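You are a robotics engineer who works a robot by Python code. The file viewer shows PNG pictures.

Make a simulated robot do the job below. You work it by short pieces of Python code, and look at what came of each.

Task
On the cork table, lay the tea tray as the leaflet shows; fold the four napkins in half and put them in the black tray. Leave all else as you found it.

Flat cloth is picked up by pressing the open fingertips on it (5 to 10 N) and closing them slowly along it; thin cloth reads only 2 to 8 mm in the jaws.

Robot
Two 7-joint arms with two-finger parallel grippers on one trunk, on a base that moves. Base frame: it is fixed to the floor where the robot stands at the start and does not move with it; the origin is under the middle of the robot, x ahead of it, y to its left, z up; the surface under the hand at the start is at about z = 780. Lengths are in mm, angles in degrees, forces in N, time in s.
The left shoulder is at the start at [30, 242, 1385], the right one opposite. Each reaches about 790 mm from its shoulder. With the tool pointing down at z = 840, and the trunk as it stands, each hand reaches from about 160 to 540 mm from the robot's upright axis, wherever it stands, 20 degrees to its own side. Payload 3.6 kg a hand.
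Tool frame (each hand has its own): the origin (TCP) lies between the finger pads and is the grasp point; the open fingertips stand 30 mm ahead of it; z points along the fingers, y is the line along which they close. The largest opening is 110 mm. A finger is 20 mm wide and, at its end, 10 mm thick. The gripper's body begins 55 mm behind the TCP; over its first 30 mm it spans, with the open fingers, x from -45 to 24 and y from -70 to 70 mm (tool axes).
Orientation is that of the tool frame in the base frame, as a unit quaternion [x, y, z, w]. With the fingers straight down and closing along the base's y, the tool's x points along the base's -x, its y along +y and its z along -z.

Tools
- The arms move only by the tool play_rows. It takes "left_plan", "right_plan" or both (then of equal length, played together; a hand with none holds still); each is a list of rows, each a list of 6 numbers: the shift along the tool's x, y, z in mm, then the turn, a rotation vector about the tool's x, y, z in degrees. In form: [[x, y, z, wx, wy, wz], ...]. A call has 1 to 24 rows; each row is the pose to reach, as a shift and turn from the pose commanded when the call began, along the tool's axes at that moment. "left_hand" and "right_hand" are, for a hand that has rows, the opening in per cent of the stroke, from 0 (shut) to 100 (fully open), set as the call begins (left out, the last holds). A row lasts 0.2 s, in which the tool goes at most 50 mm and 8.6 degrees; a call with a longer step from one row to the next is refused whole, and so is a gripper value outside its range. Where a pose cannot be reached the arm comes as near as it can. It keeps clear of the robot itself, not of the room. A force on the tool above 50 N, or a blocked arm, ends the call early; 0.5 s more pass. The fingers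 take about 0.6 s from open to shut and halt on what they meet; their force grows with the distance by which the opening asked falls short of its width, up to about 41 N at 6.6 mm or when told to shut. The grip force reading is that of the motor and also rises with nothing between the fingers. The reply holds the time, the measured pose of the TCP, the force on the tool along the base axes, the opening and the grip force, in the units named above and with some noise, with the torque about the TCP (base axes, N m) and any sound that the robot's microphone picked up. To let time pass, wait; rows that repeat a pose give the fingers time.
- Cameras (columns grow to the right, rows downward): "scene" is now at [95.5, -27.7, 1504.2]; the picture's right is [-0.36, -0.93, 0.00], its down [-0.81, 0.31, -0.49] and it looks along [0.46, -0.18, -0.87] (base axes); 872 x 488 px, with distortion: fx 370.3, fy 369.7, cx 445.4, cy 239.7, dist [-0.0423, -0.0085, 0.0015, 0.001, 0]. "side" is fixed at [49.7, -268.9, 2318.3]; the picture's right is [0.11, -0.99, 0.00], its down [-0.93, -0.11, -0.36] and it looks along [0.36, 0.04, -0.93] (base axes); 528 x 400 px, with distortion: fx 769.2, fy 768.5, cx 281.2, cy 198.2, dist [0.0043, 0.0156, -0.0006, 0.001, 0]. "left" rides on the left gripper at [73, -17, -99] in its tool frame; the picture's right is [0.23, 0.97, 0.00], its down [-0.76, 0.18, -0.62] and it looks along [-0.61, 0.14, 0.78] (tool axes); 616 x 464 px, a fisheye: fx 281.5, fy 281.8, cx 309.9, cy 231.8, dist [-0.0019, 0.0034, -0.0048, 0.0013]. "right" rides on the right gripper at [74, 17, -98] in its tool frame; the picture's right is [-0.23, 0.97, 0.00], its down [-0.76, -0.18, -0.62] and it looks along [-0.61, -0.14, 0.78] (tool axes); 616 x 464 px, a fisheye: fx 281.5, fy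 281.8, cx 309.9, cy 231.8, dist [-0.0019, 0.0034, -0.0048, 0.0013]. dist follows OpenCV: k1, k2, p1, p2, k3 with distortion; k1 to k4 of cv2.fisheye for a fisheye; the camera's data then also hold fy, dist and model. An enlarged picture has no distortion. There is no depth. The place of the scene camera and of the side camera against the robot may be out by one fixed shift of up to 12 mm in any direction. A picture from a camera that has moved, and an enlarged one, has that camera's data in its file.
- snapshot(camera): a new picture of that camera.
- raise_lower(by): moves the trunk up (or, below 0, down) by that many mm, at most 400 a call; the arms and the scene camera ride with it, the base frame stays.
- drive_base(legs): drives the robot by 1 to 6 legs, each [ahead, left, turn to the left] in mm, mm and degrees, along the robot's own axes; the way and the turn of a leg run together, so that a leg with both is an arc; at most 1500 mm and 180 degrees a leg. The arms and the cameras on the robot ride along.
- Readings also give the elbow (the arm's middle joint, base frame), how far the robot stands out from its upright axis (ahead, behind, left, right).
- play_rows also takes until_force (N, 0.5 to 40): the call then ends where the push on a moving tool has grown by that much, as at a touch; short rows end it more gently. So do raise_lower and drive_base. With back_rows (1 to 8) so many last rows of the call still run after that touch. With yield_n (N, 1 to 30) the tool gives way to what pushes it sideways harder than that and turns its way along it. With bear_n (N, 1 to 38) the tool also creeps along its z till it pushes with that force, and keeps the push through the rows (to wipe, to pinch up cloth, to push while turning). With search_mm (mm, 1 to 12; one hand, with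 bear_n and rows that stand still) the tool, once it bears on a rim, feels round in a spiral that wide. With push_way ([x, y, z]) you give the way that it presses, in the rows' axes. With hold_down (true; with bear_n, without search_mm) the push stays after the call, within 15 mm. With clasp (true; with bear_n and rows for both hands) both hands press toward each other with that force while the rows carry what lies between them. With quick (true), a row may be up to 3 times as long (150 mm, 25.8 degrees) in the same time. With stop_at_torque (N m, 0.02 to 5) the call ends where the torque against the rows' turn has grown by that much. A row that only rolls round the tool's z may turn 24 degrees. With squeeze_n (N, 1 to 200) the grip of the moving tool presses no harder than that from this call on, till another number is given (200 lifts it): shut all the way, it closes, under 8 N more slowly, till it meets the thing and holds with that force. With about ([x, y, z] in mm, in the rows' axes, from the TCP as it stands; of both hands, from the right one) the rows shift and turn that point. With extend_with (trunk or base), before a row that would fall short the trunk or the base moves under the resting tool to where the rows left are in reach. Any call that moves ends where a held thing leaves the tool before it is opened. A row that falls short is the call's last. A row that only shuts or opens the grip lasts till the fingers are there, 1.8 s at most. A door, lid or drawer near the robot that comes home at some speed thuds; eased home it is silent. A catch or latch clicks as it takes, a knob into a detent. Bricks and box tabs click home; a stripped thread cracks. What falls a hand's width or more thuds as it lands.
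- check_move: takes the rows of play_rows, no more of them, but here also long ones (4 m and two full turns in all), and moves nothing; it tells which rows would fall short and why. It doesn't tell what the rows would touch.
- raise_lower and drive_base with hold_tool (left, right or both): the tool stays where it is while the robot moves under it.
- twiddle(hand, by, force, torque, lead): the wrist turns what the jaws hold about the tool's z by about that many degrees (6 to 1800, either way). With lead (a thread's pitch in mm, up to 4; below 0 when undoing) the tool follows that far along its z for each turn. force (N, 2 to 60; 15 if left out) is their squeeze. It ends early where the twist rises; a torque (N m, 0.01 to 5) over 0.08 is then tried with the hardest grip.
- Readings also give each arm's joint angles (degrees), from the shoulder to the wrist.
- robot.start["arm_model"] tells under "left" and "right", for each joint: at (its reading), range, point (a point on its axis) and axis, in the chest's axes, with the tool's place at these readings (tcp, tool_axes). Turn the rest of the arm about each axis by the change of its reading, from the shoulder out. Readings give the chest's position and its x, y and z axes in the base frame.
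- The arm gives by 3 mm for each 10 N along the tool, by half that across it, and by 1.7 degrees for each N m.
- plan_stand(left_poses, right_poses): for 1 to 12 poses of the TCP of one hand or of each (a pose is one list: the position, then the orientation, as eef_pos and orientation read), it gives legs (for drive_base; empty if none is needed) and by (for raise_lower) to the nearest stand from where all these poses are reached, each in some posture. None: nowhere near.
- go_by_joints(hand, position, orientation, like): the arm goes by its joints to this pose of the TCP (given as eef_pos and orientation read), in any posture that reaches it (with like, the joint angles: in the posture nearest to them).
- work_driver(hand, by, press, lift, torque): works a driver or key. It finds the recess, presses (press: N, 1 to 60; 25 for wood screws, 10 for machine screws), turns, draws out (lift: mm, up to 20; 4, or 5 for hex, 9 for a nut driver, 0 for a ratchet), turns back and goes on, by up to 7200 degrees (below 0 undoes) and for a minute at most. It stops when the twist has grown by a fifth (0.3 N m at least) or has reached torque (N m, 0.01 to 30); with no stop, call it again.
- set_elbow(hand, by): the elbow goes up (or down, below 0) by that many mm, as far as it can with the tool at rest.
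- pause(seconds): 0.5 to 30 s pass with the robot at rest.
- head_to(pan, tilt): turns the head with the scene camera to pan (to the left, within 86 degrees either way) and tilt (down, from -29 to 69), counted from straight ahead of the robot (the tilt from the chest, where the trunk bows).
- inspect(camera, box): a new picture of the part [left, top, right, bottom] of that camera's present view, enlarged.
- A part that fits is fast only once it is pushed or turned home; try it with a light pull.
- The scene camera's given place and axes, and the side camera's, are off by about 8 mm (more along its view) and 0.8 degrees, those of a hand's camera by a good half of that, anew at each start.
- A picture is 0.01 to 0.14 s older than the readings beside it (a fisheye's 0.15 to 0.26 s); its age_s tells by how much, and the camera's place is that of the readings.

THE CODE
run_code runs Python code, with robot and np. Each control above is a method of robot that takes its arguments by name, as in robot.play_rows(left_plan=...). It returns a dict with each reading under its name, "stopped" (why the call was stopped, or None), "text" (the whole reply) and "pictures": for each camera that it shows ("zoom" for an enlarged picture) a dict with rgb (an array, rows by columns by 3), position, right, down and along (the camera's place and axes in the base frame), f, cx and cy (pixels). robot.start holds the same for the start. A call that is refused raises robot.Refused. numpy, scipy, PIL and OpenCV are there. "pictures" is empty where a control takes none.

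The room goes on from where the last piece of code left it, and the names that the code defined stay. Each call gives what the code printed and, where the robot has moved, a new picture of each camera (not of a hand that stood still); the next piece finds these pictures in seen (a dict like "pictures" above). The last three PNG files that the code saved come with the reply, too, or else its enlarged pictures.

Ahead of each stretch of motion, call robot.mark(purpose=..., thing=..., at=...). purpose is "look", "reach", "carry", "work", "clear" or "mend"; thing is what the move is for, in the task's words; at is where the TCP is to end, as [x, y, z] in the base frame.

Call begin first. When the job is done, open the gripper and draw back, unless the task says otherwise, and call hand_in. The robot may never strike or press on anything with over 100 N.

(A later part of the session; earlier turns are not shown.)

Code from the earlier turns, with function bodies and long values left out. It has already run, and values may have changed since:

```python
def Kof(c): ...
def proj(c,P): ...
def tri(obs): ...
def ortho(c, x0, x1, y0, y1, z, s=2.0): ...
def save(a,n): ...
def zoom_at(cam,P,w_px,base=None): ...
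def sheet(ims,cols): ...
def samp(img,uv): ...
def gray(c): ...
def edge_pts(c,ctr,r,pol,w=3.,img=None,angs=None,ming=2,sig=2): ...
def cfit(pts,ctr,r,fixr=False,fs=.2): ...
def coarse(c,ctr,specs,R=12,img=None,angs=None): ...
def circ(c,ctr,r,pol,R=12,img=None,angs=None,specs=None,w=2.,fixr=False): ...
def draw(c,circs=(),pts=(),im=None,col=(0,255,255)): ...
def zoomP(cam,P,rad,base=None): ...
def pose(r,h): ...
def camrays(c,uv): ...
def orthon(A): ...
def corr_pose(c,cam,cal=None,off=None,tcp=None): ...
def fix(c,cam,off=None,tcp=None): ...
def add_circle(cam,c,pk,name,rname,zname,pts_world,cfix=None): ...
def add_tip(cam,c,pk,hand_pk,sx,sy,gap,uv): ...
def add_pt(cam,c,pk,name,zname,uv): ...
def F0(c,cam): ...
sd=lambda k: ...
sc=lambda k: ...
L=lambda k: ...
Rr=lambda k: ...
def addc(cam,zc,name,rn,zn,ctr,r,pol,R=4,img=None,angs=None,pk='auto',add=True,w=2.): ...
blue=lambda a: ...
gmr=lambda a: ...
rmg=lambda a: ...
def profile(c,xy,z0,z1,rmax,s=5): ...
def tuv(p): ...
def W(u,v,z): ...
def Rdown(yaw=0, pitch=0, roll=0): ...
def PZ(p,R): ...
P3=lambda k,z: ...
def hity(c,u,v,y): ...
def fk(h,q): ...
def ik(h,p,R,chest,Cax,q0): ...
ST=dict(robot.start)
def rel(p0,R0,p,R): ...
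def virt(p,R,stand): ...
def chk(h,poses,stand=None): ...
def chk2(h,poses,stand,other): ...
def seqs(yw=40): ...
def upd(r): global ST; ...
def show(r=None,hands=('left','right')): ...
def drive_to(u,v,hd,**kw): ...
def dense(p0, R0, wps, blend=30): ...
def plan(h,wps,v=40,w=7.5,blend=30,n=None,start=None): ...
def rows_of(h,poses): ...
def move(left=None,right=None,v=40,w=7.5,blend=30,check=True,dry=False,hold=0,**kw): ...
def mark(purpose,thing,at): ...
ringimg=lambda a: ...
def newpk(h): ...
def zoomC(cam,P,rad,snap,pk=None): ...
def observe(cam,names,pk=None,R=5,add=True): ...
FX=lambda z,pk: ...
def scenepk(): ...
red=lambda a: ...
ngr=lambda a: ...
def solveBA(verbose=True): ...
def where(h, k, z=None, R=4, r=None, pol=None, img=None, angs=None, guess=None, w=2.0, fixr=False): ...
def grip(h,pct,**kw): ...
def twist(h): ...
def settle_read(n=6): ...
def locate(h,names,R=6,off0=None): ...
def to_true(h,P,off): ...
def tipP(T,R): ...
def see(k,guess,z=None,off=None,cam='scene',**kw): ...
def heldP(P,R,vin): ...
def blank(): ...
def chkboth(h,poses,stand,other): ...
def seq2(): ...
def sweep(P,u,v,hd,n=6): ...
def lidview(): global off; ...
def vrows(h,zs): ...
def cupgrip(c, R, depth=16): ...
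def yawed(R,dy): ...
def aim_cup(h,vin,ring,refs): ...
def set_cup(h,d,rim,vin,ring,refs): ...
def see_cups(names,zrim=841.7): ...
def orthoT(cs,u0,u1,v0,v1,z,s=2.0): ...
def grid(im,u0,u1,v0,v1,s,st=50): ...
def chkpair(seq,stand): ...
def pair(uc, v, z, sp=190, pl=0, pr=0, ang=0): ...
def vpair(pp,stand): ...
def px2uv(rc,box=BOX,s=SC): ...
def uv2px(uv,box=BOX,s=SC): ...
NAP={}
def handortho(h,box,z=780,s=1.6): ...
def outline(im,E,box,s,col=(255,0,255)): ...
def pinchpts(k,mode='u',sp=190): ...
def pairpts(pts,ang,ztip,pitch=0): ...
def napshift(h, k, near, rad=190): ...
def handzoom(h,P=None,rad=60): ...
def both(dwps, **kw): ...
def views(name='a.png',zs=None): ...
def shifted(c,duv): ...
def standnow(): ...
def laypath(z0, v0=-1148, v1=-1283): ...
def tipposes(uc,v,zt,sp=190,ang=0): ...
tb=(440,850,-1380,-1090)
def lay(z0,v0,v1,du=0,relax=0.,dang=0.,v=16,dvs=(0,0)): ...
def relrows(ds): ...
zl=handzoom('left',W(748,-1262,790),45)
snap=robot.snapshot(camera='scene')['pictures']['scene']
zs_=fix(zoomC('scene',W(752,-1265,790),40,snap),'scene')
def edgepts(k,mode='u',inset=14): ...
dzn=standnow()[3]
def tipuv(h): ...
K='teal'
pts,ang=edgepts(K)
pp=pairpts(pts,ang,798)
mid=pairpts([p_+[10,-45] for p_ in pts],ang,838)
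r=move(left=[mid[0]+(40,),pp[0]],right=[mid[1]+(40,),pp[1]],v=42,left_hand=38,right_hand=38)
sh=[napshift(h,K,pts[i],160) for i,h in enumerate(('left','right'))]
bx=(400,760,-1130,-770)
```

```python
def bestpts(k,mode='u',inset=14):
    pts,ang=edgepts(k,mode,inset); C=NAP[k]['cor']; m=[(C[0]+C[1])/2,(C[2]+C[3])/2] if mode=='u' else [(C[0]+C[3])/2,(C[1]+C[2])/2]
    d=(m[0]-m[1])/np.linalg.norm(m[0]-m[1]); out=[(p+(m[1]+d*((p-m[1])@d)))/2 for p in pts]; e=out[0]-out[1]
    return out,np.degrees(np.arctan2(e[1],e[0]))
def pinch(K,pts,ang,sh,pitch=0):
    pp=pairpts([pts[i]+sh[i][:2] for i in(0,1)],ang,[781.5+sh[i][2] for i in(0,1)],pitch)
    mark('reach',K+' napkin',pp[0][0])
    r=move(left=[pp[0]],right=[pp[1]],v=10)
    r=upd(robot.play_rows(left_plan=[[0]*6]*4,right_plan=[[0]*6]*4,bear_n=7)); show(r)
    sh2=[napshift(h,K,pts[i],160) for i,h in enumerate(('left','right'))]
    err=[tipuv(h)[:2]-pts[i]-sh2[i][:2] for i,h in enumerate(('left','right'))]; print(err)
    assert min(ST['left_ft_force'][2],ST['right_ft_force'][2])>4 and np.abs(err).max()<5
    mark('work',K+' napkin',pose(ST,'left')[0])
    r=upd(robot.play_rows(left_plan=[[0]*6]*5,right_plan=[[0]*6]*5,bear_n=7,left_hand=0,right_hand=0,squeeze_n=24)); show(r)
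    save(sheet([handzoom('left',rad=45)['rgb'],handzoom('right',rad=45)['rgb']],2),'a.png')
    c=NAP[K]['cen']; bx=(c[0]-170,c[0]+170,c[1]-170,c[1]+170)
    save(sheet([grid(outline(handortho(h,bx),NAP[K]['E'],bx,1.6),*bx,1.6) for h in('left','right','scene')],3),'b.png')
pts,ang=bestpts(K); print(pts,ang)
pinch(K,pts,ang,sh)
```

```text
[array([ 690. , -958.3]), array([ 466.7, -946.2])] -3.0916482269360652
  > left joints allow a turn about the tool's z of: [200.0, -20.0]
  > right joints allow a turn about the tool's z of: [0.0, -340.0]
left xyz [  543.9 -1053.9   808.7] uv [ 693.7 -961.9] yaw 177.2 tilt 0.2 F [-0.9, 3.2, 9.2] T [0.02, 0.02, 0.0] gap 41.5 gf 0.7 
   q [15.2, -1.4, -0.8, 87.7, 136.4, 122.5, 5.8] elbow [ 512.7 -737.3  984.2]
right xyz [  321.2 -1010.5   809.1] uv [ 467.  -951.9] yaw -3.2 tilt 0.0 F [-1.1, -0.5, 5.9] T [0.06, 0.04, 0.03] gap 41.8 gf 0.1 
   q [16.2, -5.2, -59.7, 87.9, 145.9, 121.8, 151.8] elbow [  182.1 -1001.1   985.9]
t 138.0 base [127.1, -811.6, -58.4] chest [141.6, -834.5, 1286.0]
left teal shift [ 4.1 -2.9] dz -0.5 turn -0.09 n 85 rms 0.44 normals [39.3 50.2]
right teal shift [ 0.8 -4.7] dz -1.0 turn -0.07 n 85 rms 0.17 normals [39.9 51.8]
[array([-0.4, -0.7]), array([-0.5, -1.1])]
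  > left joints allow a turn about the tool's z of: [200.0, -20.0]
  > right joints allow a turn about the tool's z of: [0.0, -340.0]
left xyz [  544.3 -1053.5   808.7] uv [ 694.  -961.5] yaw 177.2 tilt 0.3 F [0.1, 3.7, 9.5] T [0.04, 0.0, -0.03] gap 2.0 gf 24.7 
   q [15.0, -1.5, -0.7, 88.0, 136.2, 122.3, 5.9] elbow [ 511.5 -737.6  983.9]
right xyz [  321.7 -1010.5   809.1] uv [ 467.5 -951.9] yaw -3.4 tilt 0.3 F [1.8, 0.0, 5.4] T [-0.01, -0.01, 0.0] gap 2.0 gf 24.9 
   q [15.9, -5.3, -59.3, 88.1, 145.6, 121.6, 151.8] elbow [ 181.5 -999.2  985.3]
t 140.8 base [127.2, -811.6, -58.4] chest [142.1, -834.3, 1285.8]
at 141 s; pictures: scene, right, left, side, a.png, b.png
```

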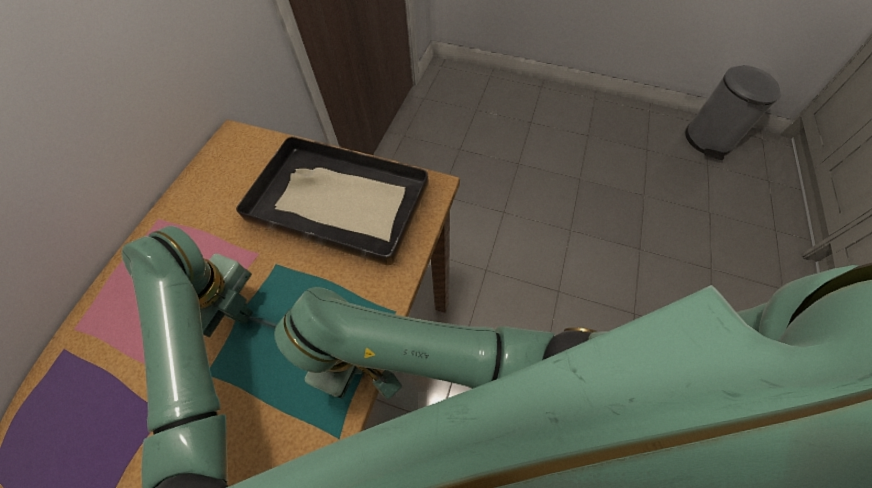

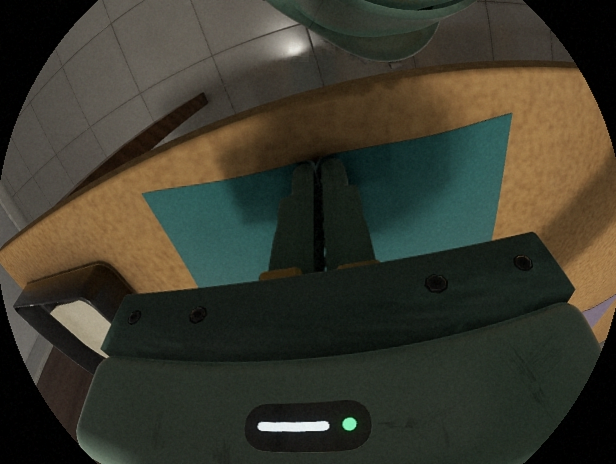

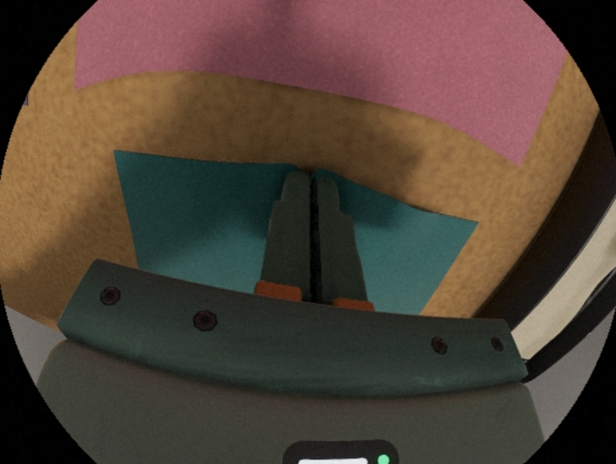

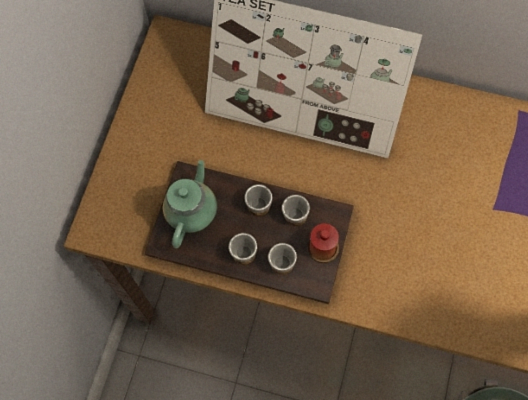

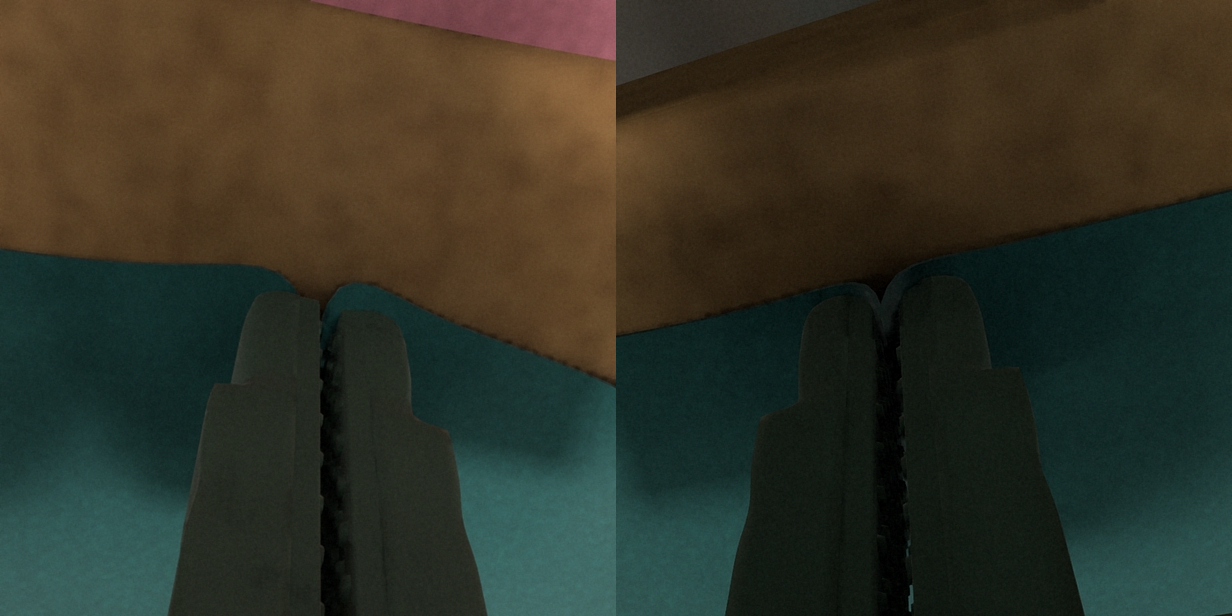

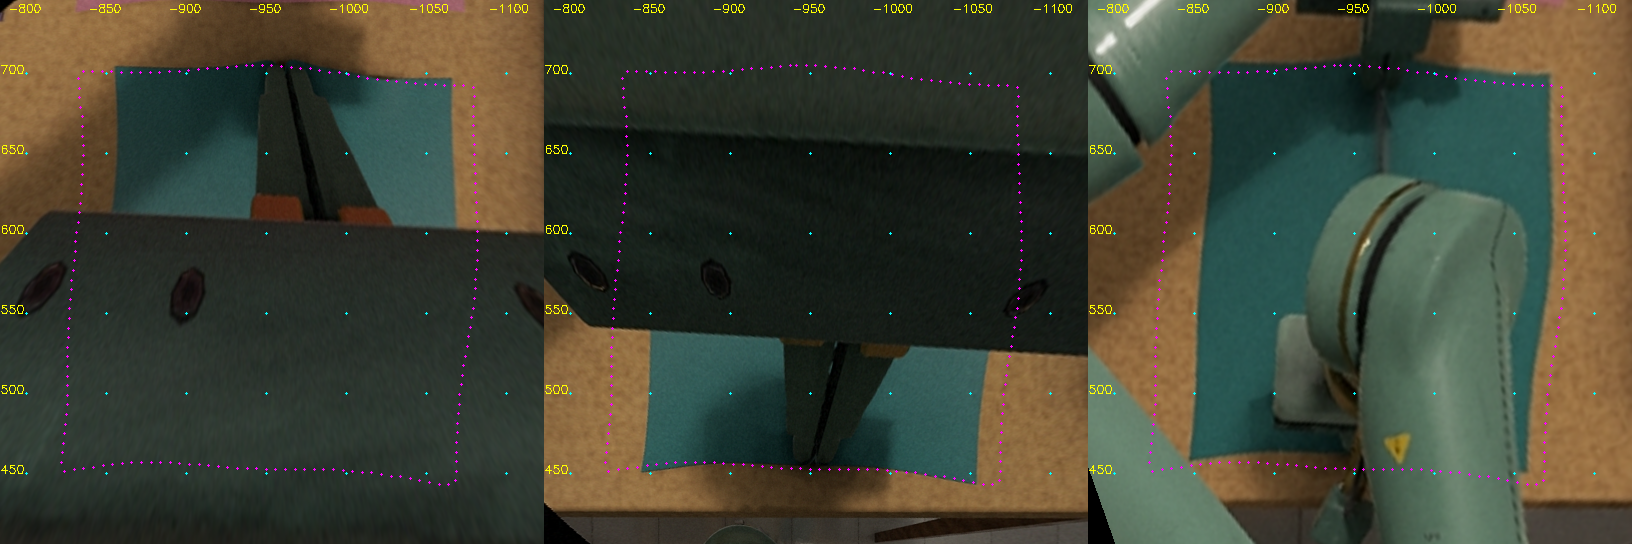

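```python
def pairstate():
    a,b=tipuv('left'),tipuv('right'); d=a[:2]-b[:2]; return (a+b)/2,np.linalg.norm(d),np.degrees(np.arctan2(d[1],d[0]))
def pairway(way,pitch=0,**kw):
    # way: (u, v, tip z, spacing, angle[, blend])
    L_,R_=[],[]
    for w_ in way:
        pp=pair(w_[0],w_[1],w_[2]+30,sp=w_[3],pl=pitch,pr=pitch,ang=w_[4]); L_.append(pp[0]+tuple(w_[5:])); R_.append(pp[1]+tuple(w_[5:]))
    return move(left=L_,right=R_,**kw)
c,sp,an=pairstate(); print(c,sp,an)
mark('work','teal napkin',W(752,c[1],975))
r=pairway([(c[0],c[1],885,sp-1,an,35),(641,c[1],948,sp-2,0)],v=25); show(r)
assert not r['stopped']
save(sheet([handzoom('left',pose(ST,'left')[0]+W(10,0,-80),65)['rgb'],handzoom('right',pose(ST,'right')[0]+W(-10,0,-80),65)['rgb']],2),'b.png'); z=views(zs=880)
```

```text
[ 580.9 -956.6  778.9] 226.78011090720258 -2.446763971925964
  > left joints allow a turn about the tool's z of: [190.0, -170.0]
  > right joints allow a turn about the tool's z of: [40.0, -320.0]
left xyz [  604.2 -1058.    975.4] uv [ 753.9 -957.1] yaw 179.6 tilt 0.6 F [-0.3, 0.6, 0.2] T [-0.08, -0.05, -0.01] gap 2.0 gf 25.1 
   q [33.4, 26.2, -18.4, 100.1, 141.5, 165.1, -1.4] elbow [ 665.7 -706.3 1050.1]
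right xyz [  381.8 -1023.7   975.7] uv [ 528.9 -956. ] yaw 0.4 tilt 0.0 F [0.2, 0.5, 0.3] T [-0.07, 0.02, -0.01] gap 2.0 gf 25.0 
   q [41.9, -12.0, -64.4, 93.6, 141.1, 161.2, 135.6] elbow [  284.7 -1065.7  1054.9]
t 143.1 base [127.1, -811.6, -58.4] chest [142.3, -835.3, 1285.9]
at 144 s; pictures: scene, right, left, side, b.png, a.png
```

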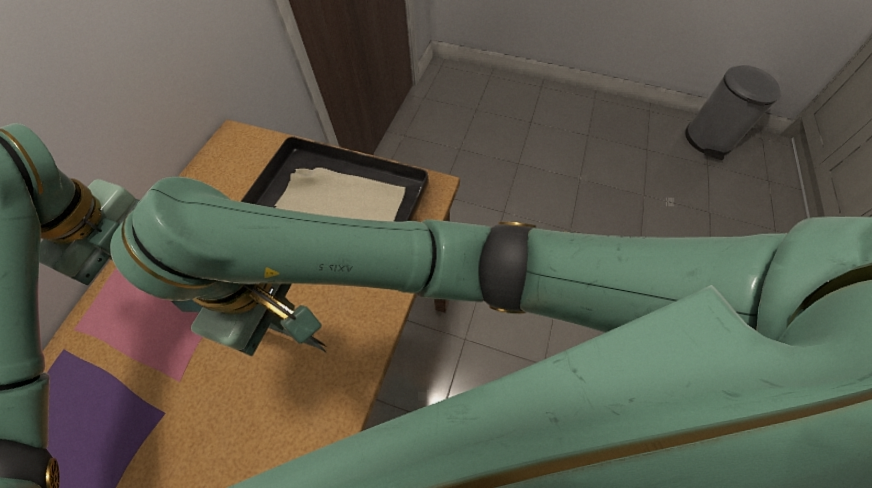

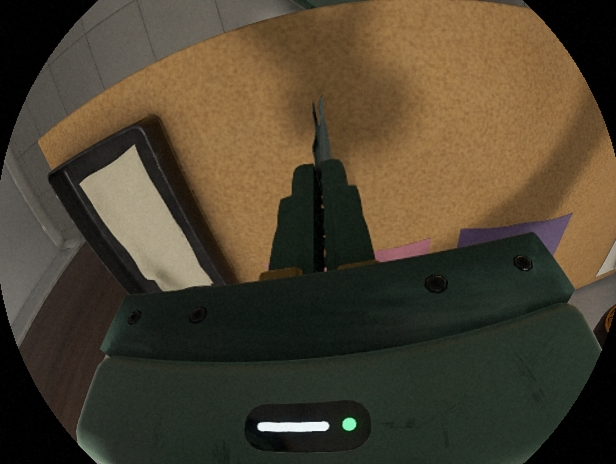

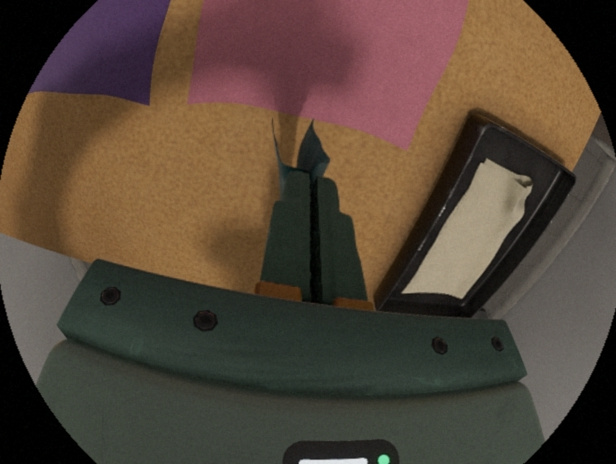

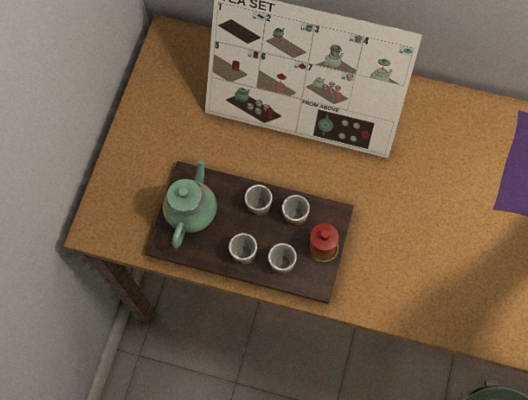

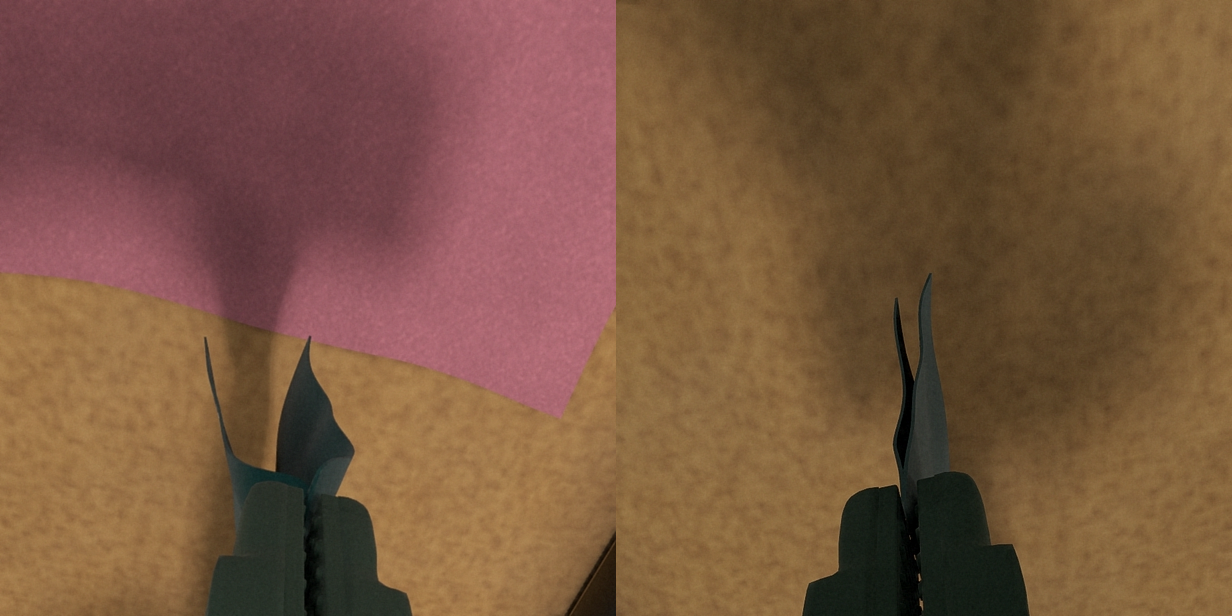

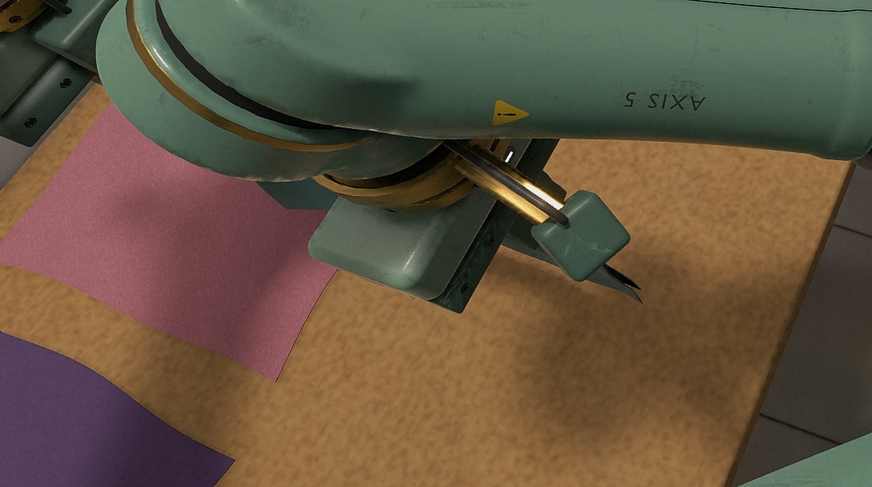

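```python
mark('carry','teal napkin',W(753,-1286,827))
su,sv,_,_=standnow()
r=drive_to(su,sv-203,-50); show(r); print(standnow(),pairstate())
save(sheet([grid(handortho(h,tb,zz),*tb,1.6) for h,zz in(('left',818),('right',818),('left',786),('right',786))],4),'b.png')
```

```text
left xyz [  574.5 -1258.9   974.5] uv [  754.3 -1160.2] yaw 179.6 tilt 0.6 F [-0.4, 0.7, 0.2] T [-0.08, -0.04, -0.02] gap 2.0 gf 24.8 
   q [33.2, 26.2, -18.2, 100.1, 141.4, 164.9, -1.5] elbow [ 665.9 -910.5 1050.2]
right xyz [  351.4 -1224.6   975.3] uv [  528.5 -1159.2] yaw 0.2 tilt 0.1 F [0.7, 0.3, 0.1] T [-0.04, 0.06, -0.01] gap 2.0 gf 24.6 
   q [41.9, -12.0, -64.5, 93.6, 141.0, 161.2, 135.6] elbow [  283.7 -1268.7  1055. ]
t 146.8 base [95.6, -1015.6, -58.7] chest [112.7, -1035.6, 1285.8]
(np.float64(244.6651544806318), np.float64(-990.313931126372), -50.2, -99.40000000000009) (array([  641.3, -1159.7,   944.9]), np.float64(225.41732022592734), np.float64(-0.2308383914825044))
at 147 s; pictures: scene, right, left, side, b.png
```

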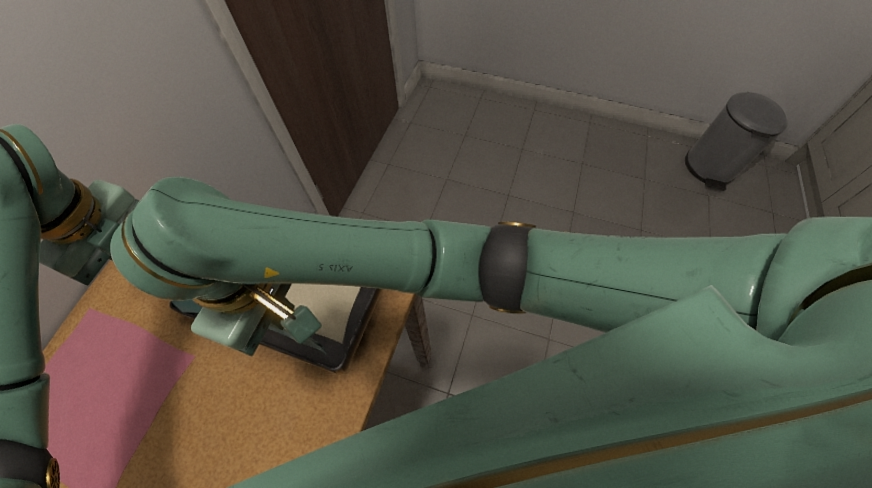

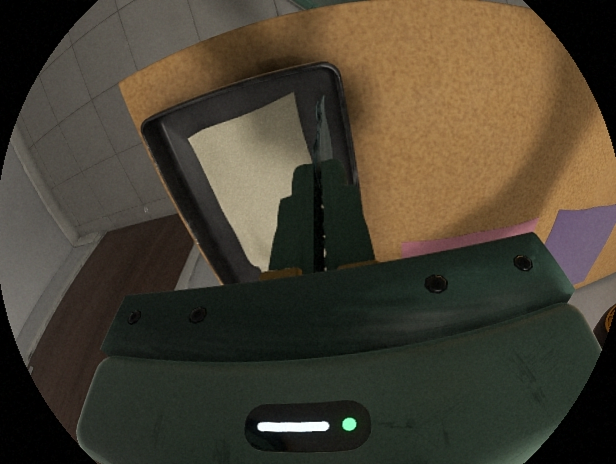

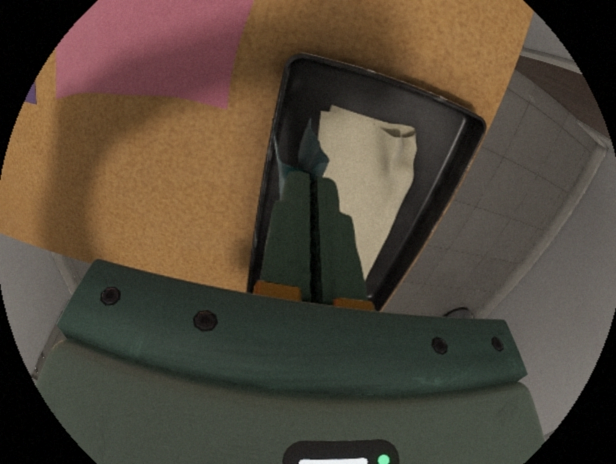

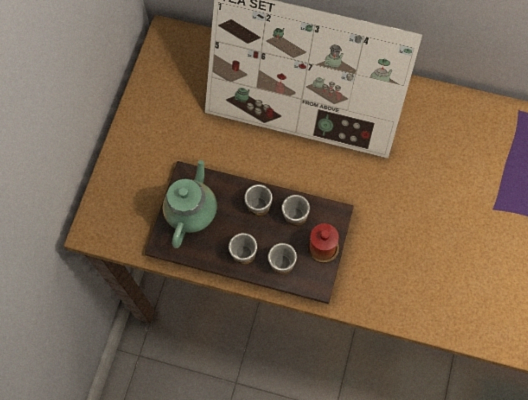

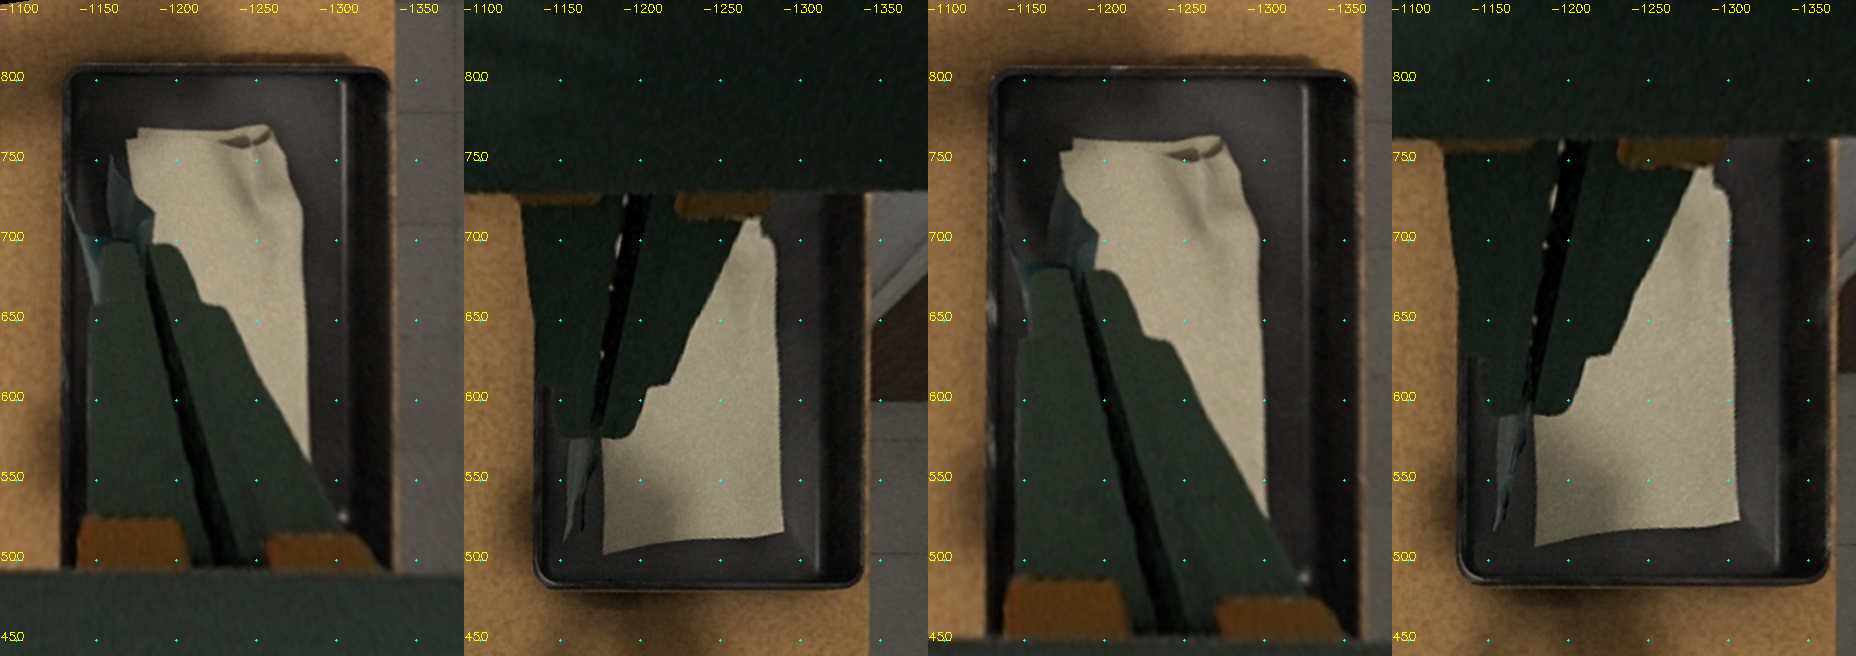

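```python
def laypath(z0,v0=-1168,v1=-1286):
    return [(v0,z0+140),(v0-3,z0+112),(v0-28,z0+90),(v0-62,z0+60),(v1+21,z0+25),(v1,z0+9)]
mark('carry','teal napkin',W(753,-1286,826))
r=lay(787,-1167,-1286,du=-1,relax=0,dang=0,dvs=(1.5,-3)); show(r)
z=views(zs=790)
save(sheet([grid(handortho(h,tb,788),*tb,1.6) for h in('left','right','scene')],3),'b.png')
```

```text
> left joints allow a turn about the tool's z of: [200.0, -160.0]
  > right joints allow a turn about the tool's z of: [0.0, -310.0]
left xyz [  554.4 -1382.5   826.7] uv [  752.7 -1285.4] yaw 179.8 tilt 0.6 F [0.1, 0.6, 0.9] T [-0.05, -0.02, -0.02] gap 2.0 gf 24.6 
   q [43.8, -6.0, 3.6, 47.0, 140.6, 104.7, 18.5] elbow [  579.8 -1058.   1063. ]
right xyz [  331.1 -1352.9   825.9] uv [  527.4 -1289.1] yaw 0.2 tilt 0.1 F [0.1, 0.2, 0.4] T [0.01, 0.01, -0.01] gap 2.0 gf 25.4 
   q [28.1, -10.9, -39.5, 70.5, 147.6, 117.8, 130.8] elbow [  241.7 -1239.1  1015.9]
t 151.0 base [95.6, -1015.6, -58.7] chest [112.1, -1036.6, 1285.3]
at 151 s; pictures: scene, right, left, side, a.png, b.png
```

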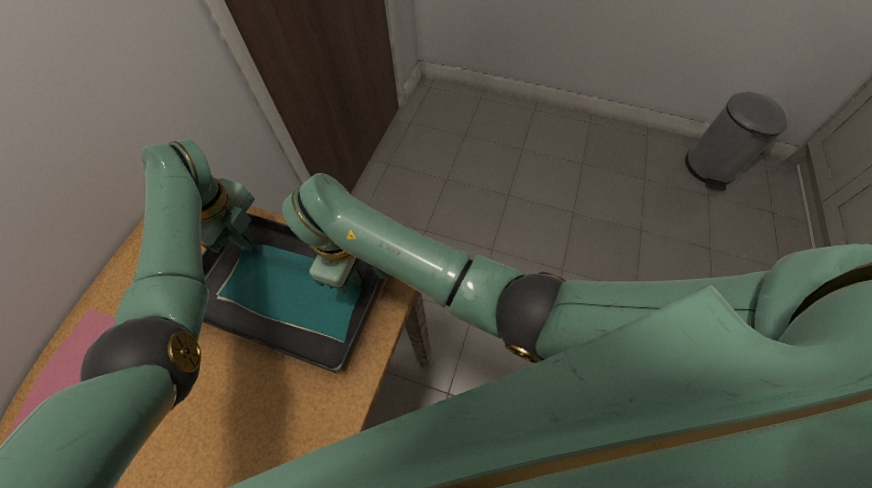

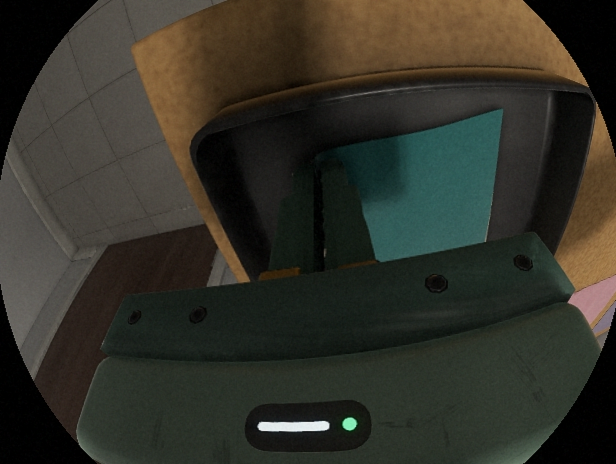

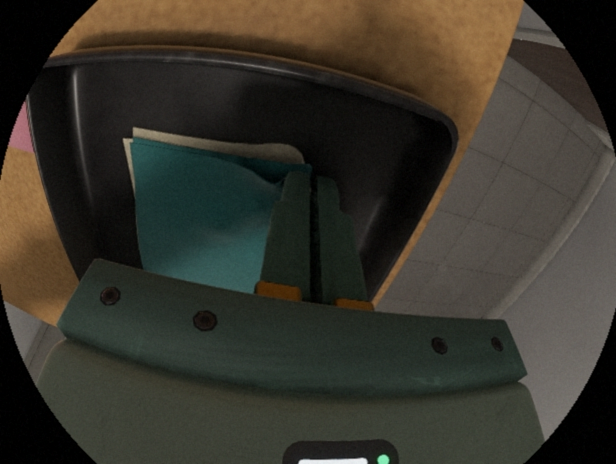

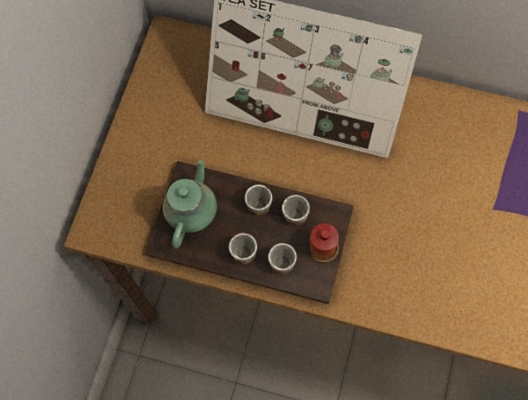

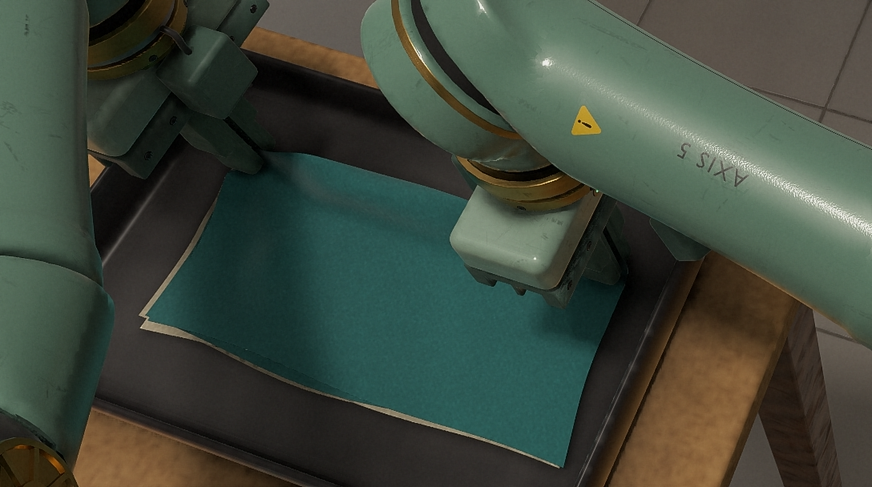

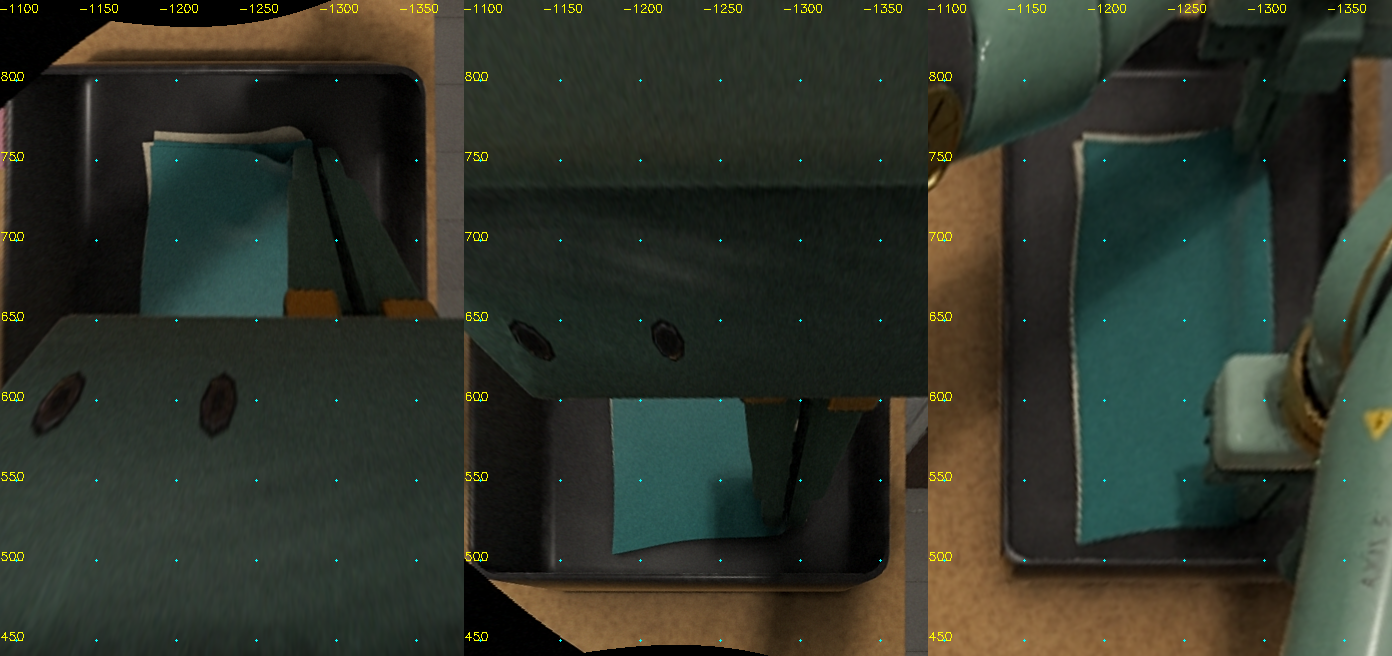

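```python
print(standnow(), tipuv('left'), tipuv('right'))
import inspect
```

```text
(np.float64(244.6651544806318), np.float64(-990.313931126372), -50.2, -99.90000000000009) [  752.4 -1285.5   796.7] [  527.4 -1289.    795.9]
at 151 s; pictures: none, as the robot has not moved
```

```python
mark('clear','teal napkin',pose(ST,'left')[0]+W(0,-12,50))
r=upd(robot.play_rows(**relrows([W(0,-2,0),W(0,-6,1),W(0,-10,4),W(0,-12,16),W(0,-12,36),W(0,-12,50)]),left_hand=24,right_hand=24)); show(r)
views(zs=790)
tb=(440,850,-1380,-1090)
save(sheet([grid(handortho(h,tb,790),*tb,1.6) for h in('left','right','scene')],3),'b.png')
```

```text
> left joints allow a turn about the tool's z of: [200.0, -170.0]
  > right joints allow a turn about the tool's z of: [20.0, -310.0]
left xyz [  553.4 -1394.4   875.9] uv [  753.4 -1297.3] yaw 179.4 tilt 0.6 F [0.3, 0.6, 0.3] T [-0.09, 0.02, -0.01] gap 25.8 gf 0.0 
   q [45.4, -4.7, -1.7, 53.6, 138.9, 116.9, 14.7] elbow [  586.9 -1059.7  1070. ]
right xyz [  329.2 -1364.6   875.4] uv [  527.3 -1301. ] yaw 0.2 tilt 0.1 F [0.2, 0.0, 0.0] T [0.0, 0.03, 0.0] gap 26.2 gf 0.1 
   q [31.5, -8.7, -40.6, 78.0, 144.0, 131.2, 124.7] elbow [  243.9 -1258.9  1023.1]
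t 152.7 base [95.6, -1015.6, -58.7] chest [112.1, -1036.7, 1285.8]
at 153 s; pictures: scene, right, left, side, a.png, b.png
```

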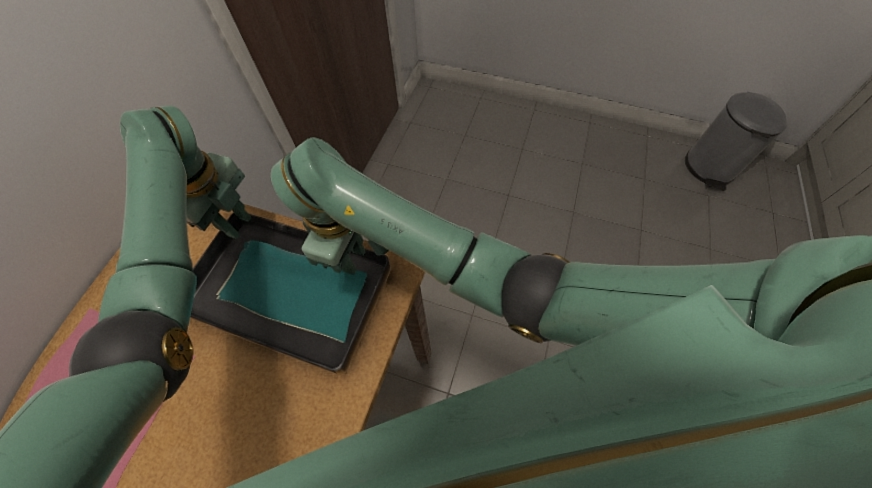

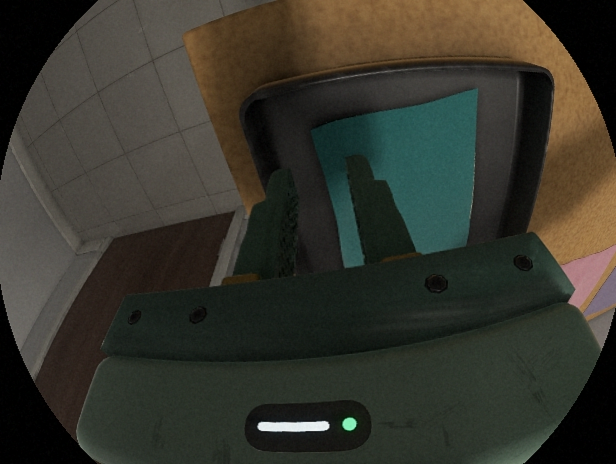

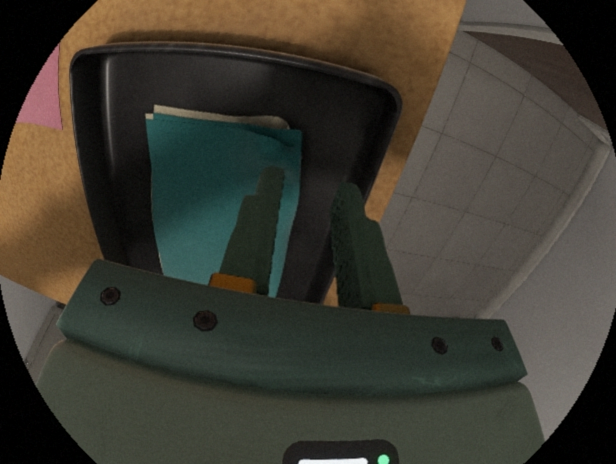

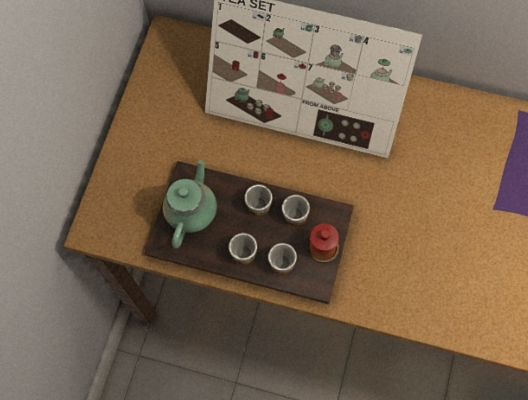

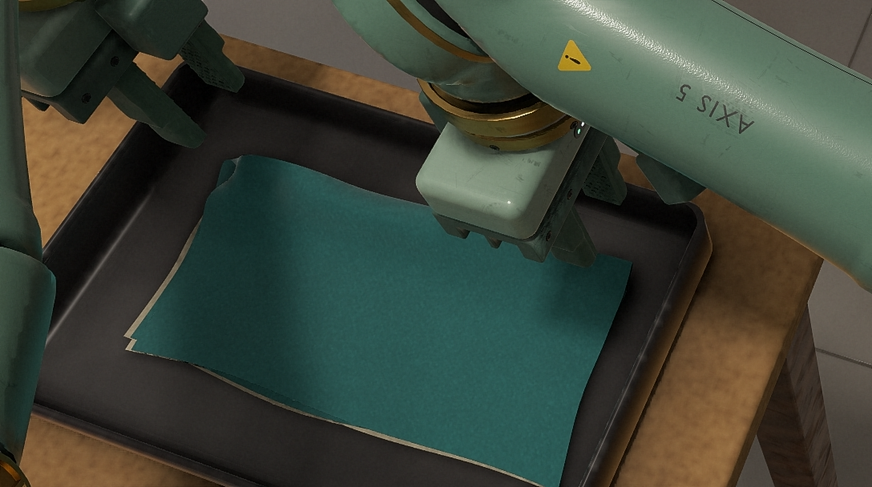

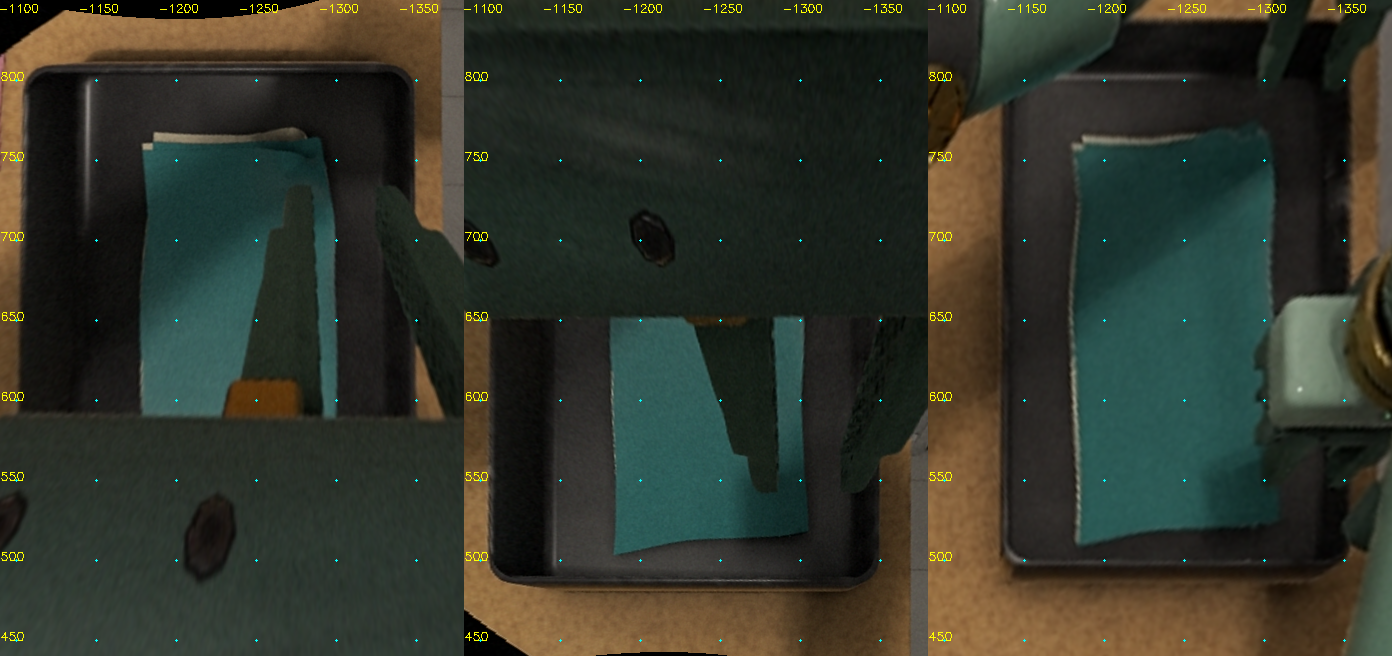

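```python
print(bestpts('pink','v'),bestpts('purple','v'),bestpts('pink','u'))
print(NAP['pink']['cor'],NAP['purple']['cor'])
```

```text
([array([ 862.7, -844.4]), array([  860.1, -1066. ])], np.float64(89.33373184334107)) ([array([ 869. , -556.3]), array([ 855. , -779.4])], np.float64(86.41047273585404)) ([array([ 976.5, -954.8]), array([ 755.1, -950. ])], np.float64(-1.225994573866))
[[  984.2  -831.8]
 [  981.2 -1074.8]
 [  734.8 -1070.8]
 [  736.8  -826.8]] [[ 991.8 -549.8]
 [ 976.2 -794.8]
 [ 728.8 -777.2]
 [ 743.2 -531.8]]
at 153 s; pictures: none, as the robot has not moved
```

```python
K='pink'; pts,ang=bestpts(K,'v'); c=(pts[0]+pts[1])/2; sp=np.linalg.norm(pts[0]-pts[1])
def P2(u,v,zt,sp,ang,pitch=0): return pair(u,v,zt+30,sp=sp,pl=pitch,pr=pitch,ang=ang)
def short(t): return t[:330].replace('\n',' | ')
for st in [(285,-955,0,-100),(285,-955,0,-140),(285,-955,0,-170),(285,-955,0,-200),(275,-955,0,-230)]:
  for pit in (0,5):
    seq=[P2(700,c[1],860,sp,80,pit),P2(c[0],c[1],800,sp,ang,pit),P2(c[0],c[1],778,sp,ang,pit),P2(c[0]-5,c[1],830,sp,ang,pit),P2(c[0]-20,c[1],885,sp,ang,pit),P2(c[0]-80,c[1],948,sp,ang,pit)]
    print(st,pit,short(chkpair(seq,st)))
```

```text
(285, -955, 0, -100) 0 left hand would fall short: row 2, 3 (row 2: the arm is stretched; short by 5.0 mm and 0.0 degrees; another posture of the arm reaches the last pose; with extend_with the robot looks for a place from which the rows are in reach) | right hand would fall short: row 3 (row 3: the arm is stretched; short by 23.0 mm and 0.0 degrees; an
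(285, -955, 0, -100) 5 left hand would fall short: row 3 (row 3: the arm is stretched; short by 23.0 mm and 0.0 degrees; another posture of the arm reaches the last pose; with extend_with the robot looks for a place from which the rows are in reach) | right hand would fall short: row 3 (row 3: the arm is stretched; short by 14.0 mm and 0.0 degrees; anot
(285, -955, 0, -140) 0 every row is in reach
(285, -955, 0, -140) 5 every row is in reach
(285, -955, 0, -170) 0 every row is in reach
(285, -955, 0, -170) 5 every row is in reach
(285, -955, 0, -200) 0 every row is in reach
(285, -955, 0, -200) 5 every row is in reach
(275, -955, 0, -230) 0 left hand would fall short: row 6 (row 6: joint 5, 6 at its end (1 is at the shoulder); short by 8.0 mm and 0.0 degrees; another posture of the arm reaches the last pose; with extend_with the robot looks for a place from which the rows are in reach) | right hand would fall short: row 6 (row 6: joint 5, 6 at its end (1 is at the sh
(275, -955, 0, -230) 5 left hand would fall short: row 6 (row 6: joint 5, 6 at its end (1 is at the shoulder); short by 4.0 mm and 0.0 degrees; another posture of the arm reaches the last pose; with extend_with the robot looks for a place from which the rows are in reach) | right hand would fall short: row 6 (row 6: joint 5, 6 at its end (1 is at the sh
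at 153 s; pictures: scene, side
```

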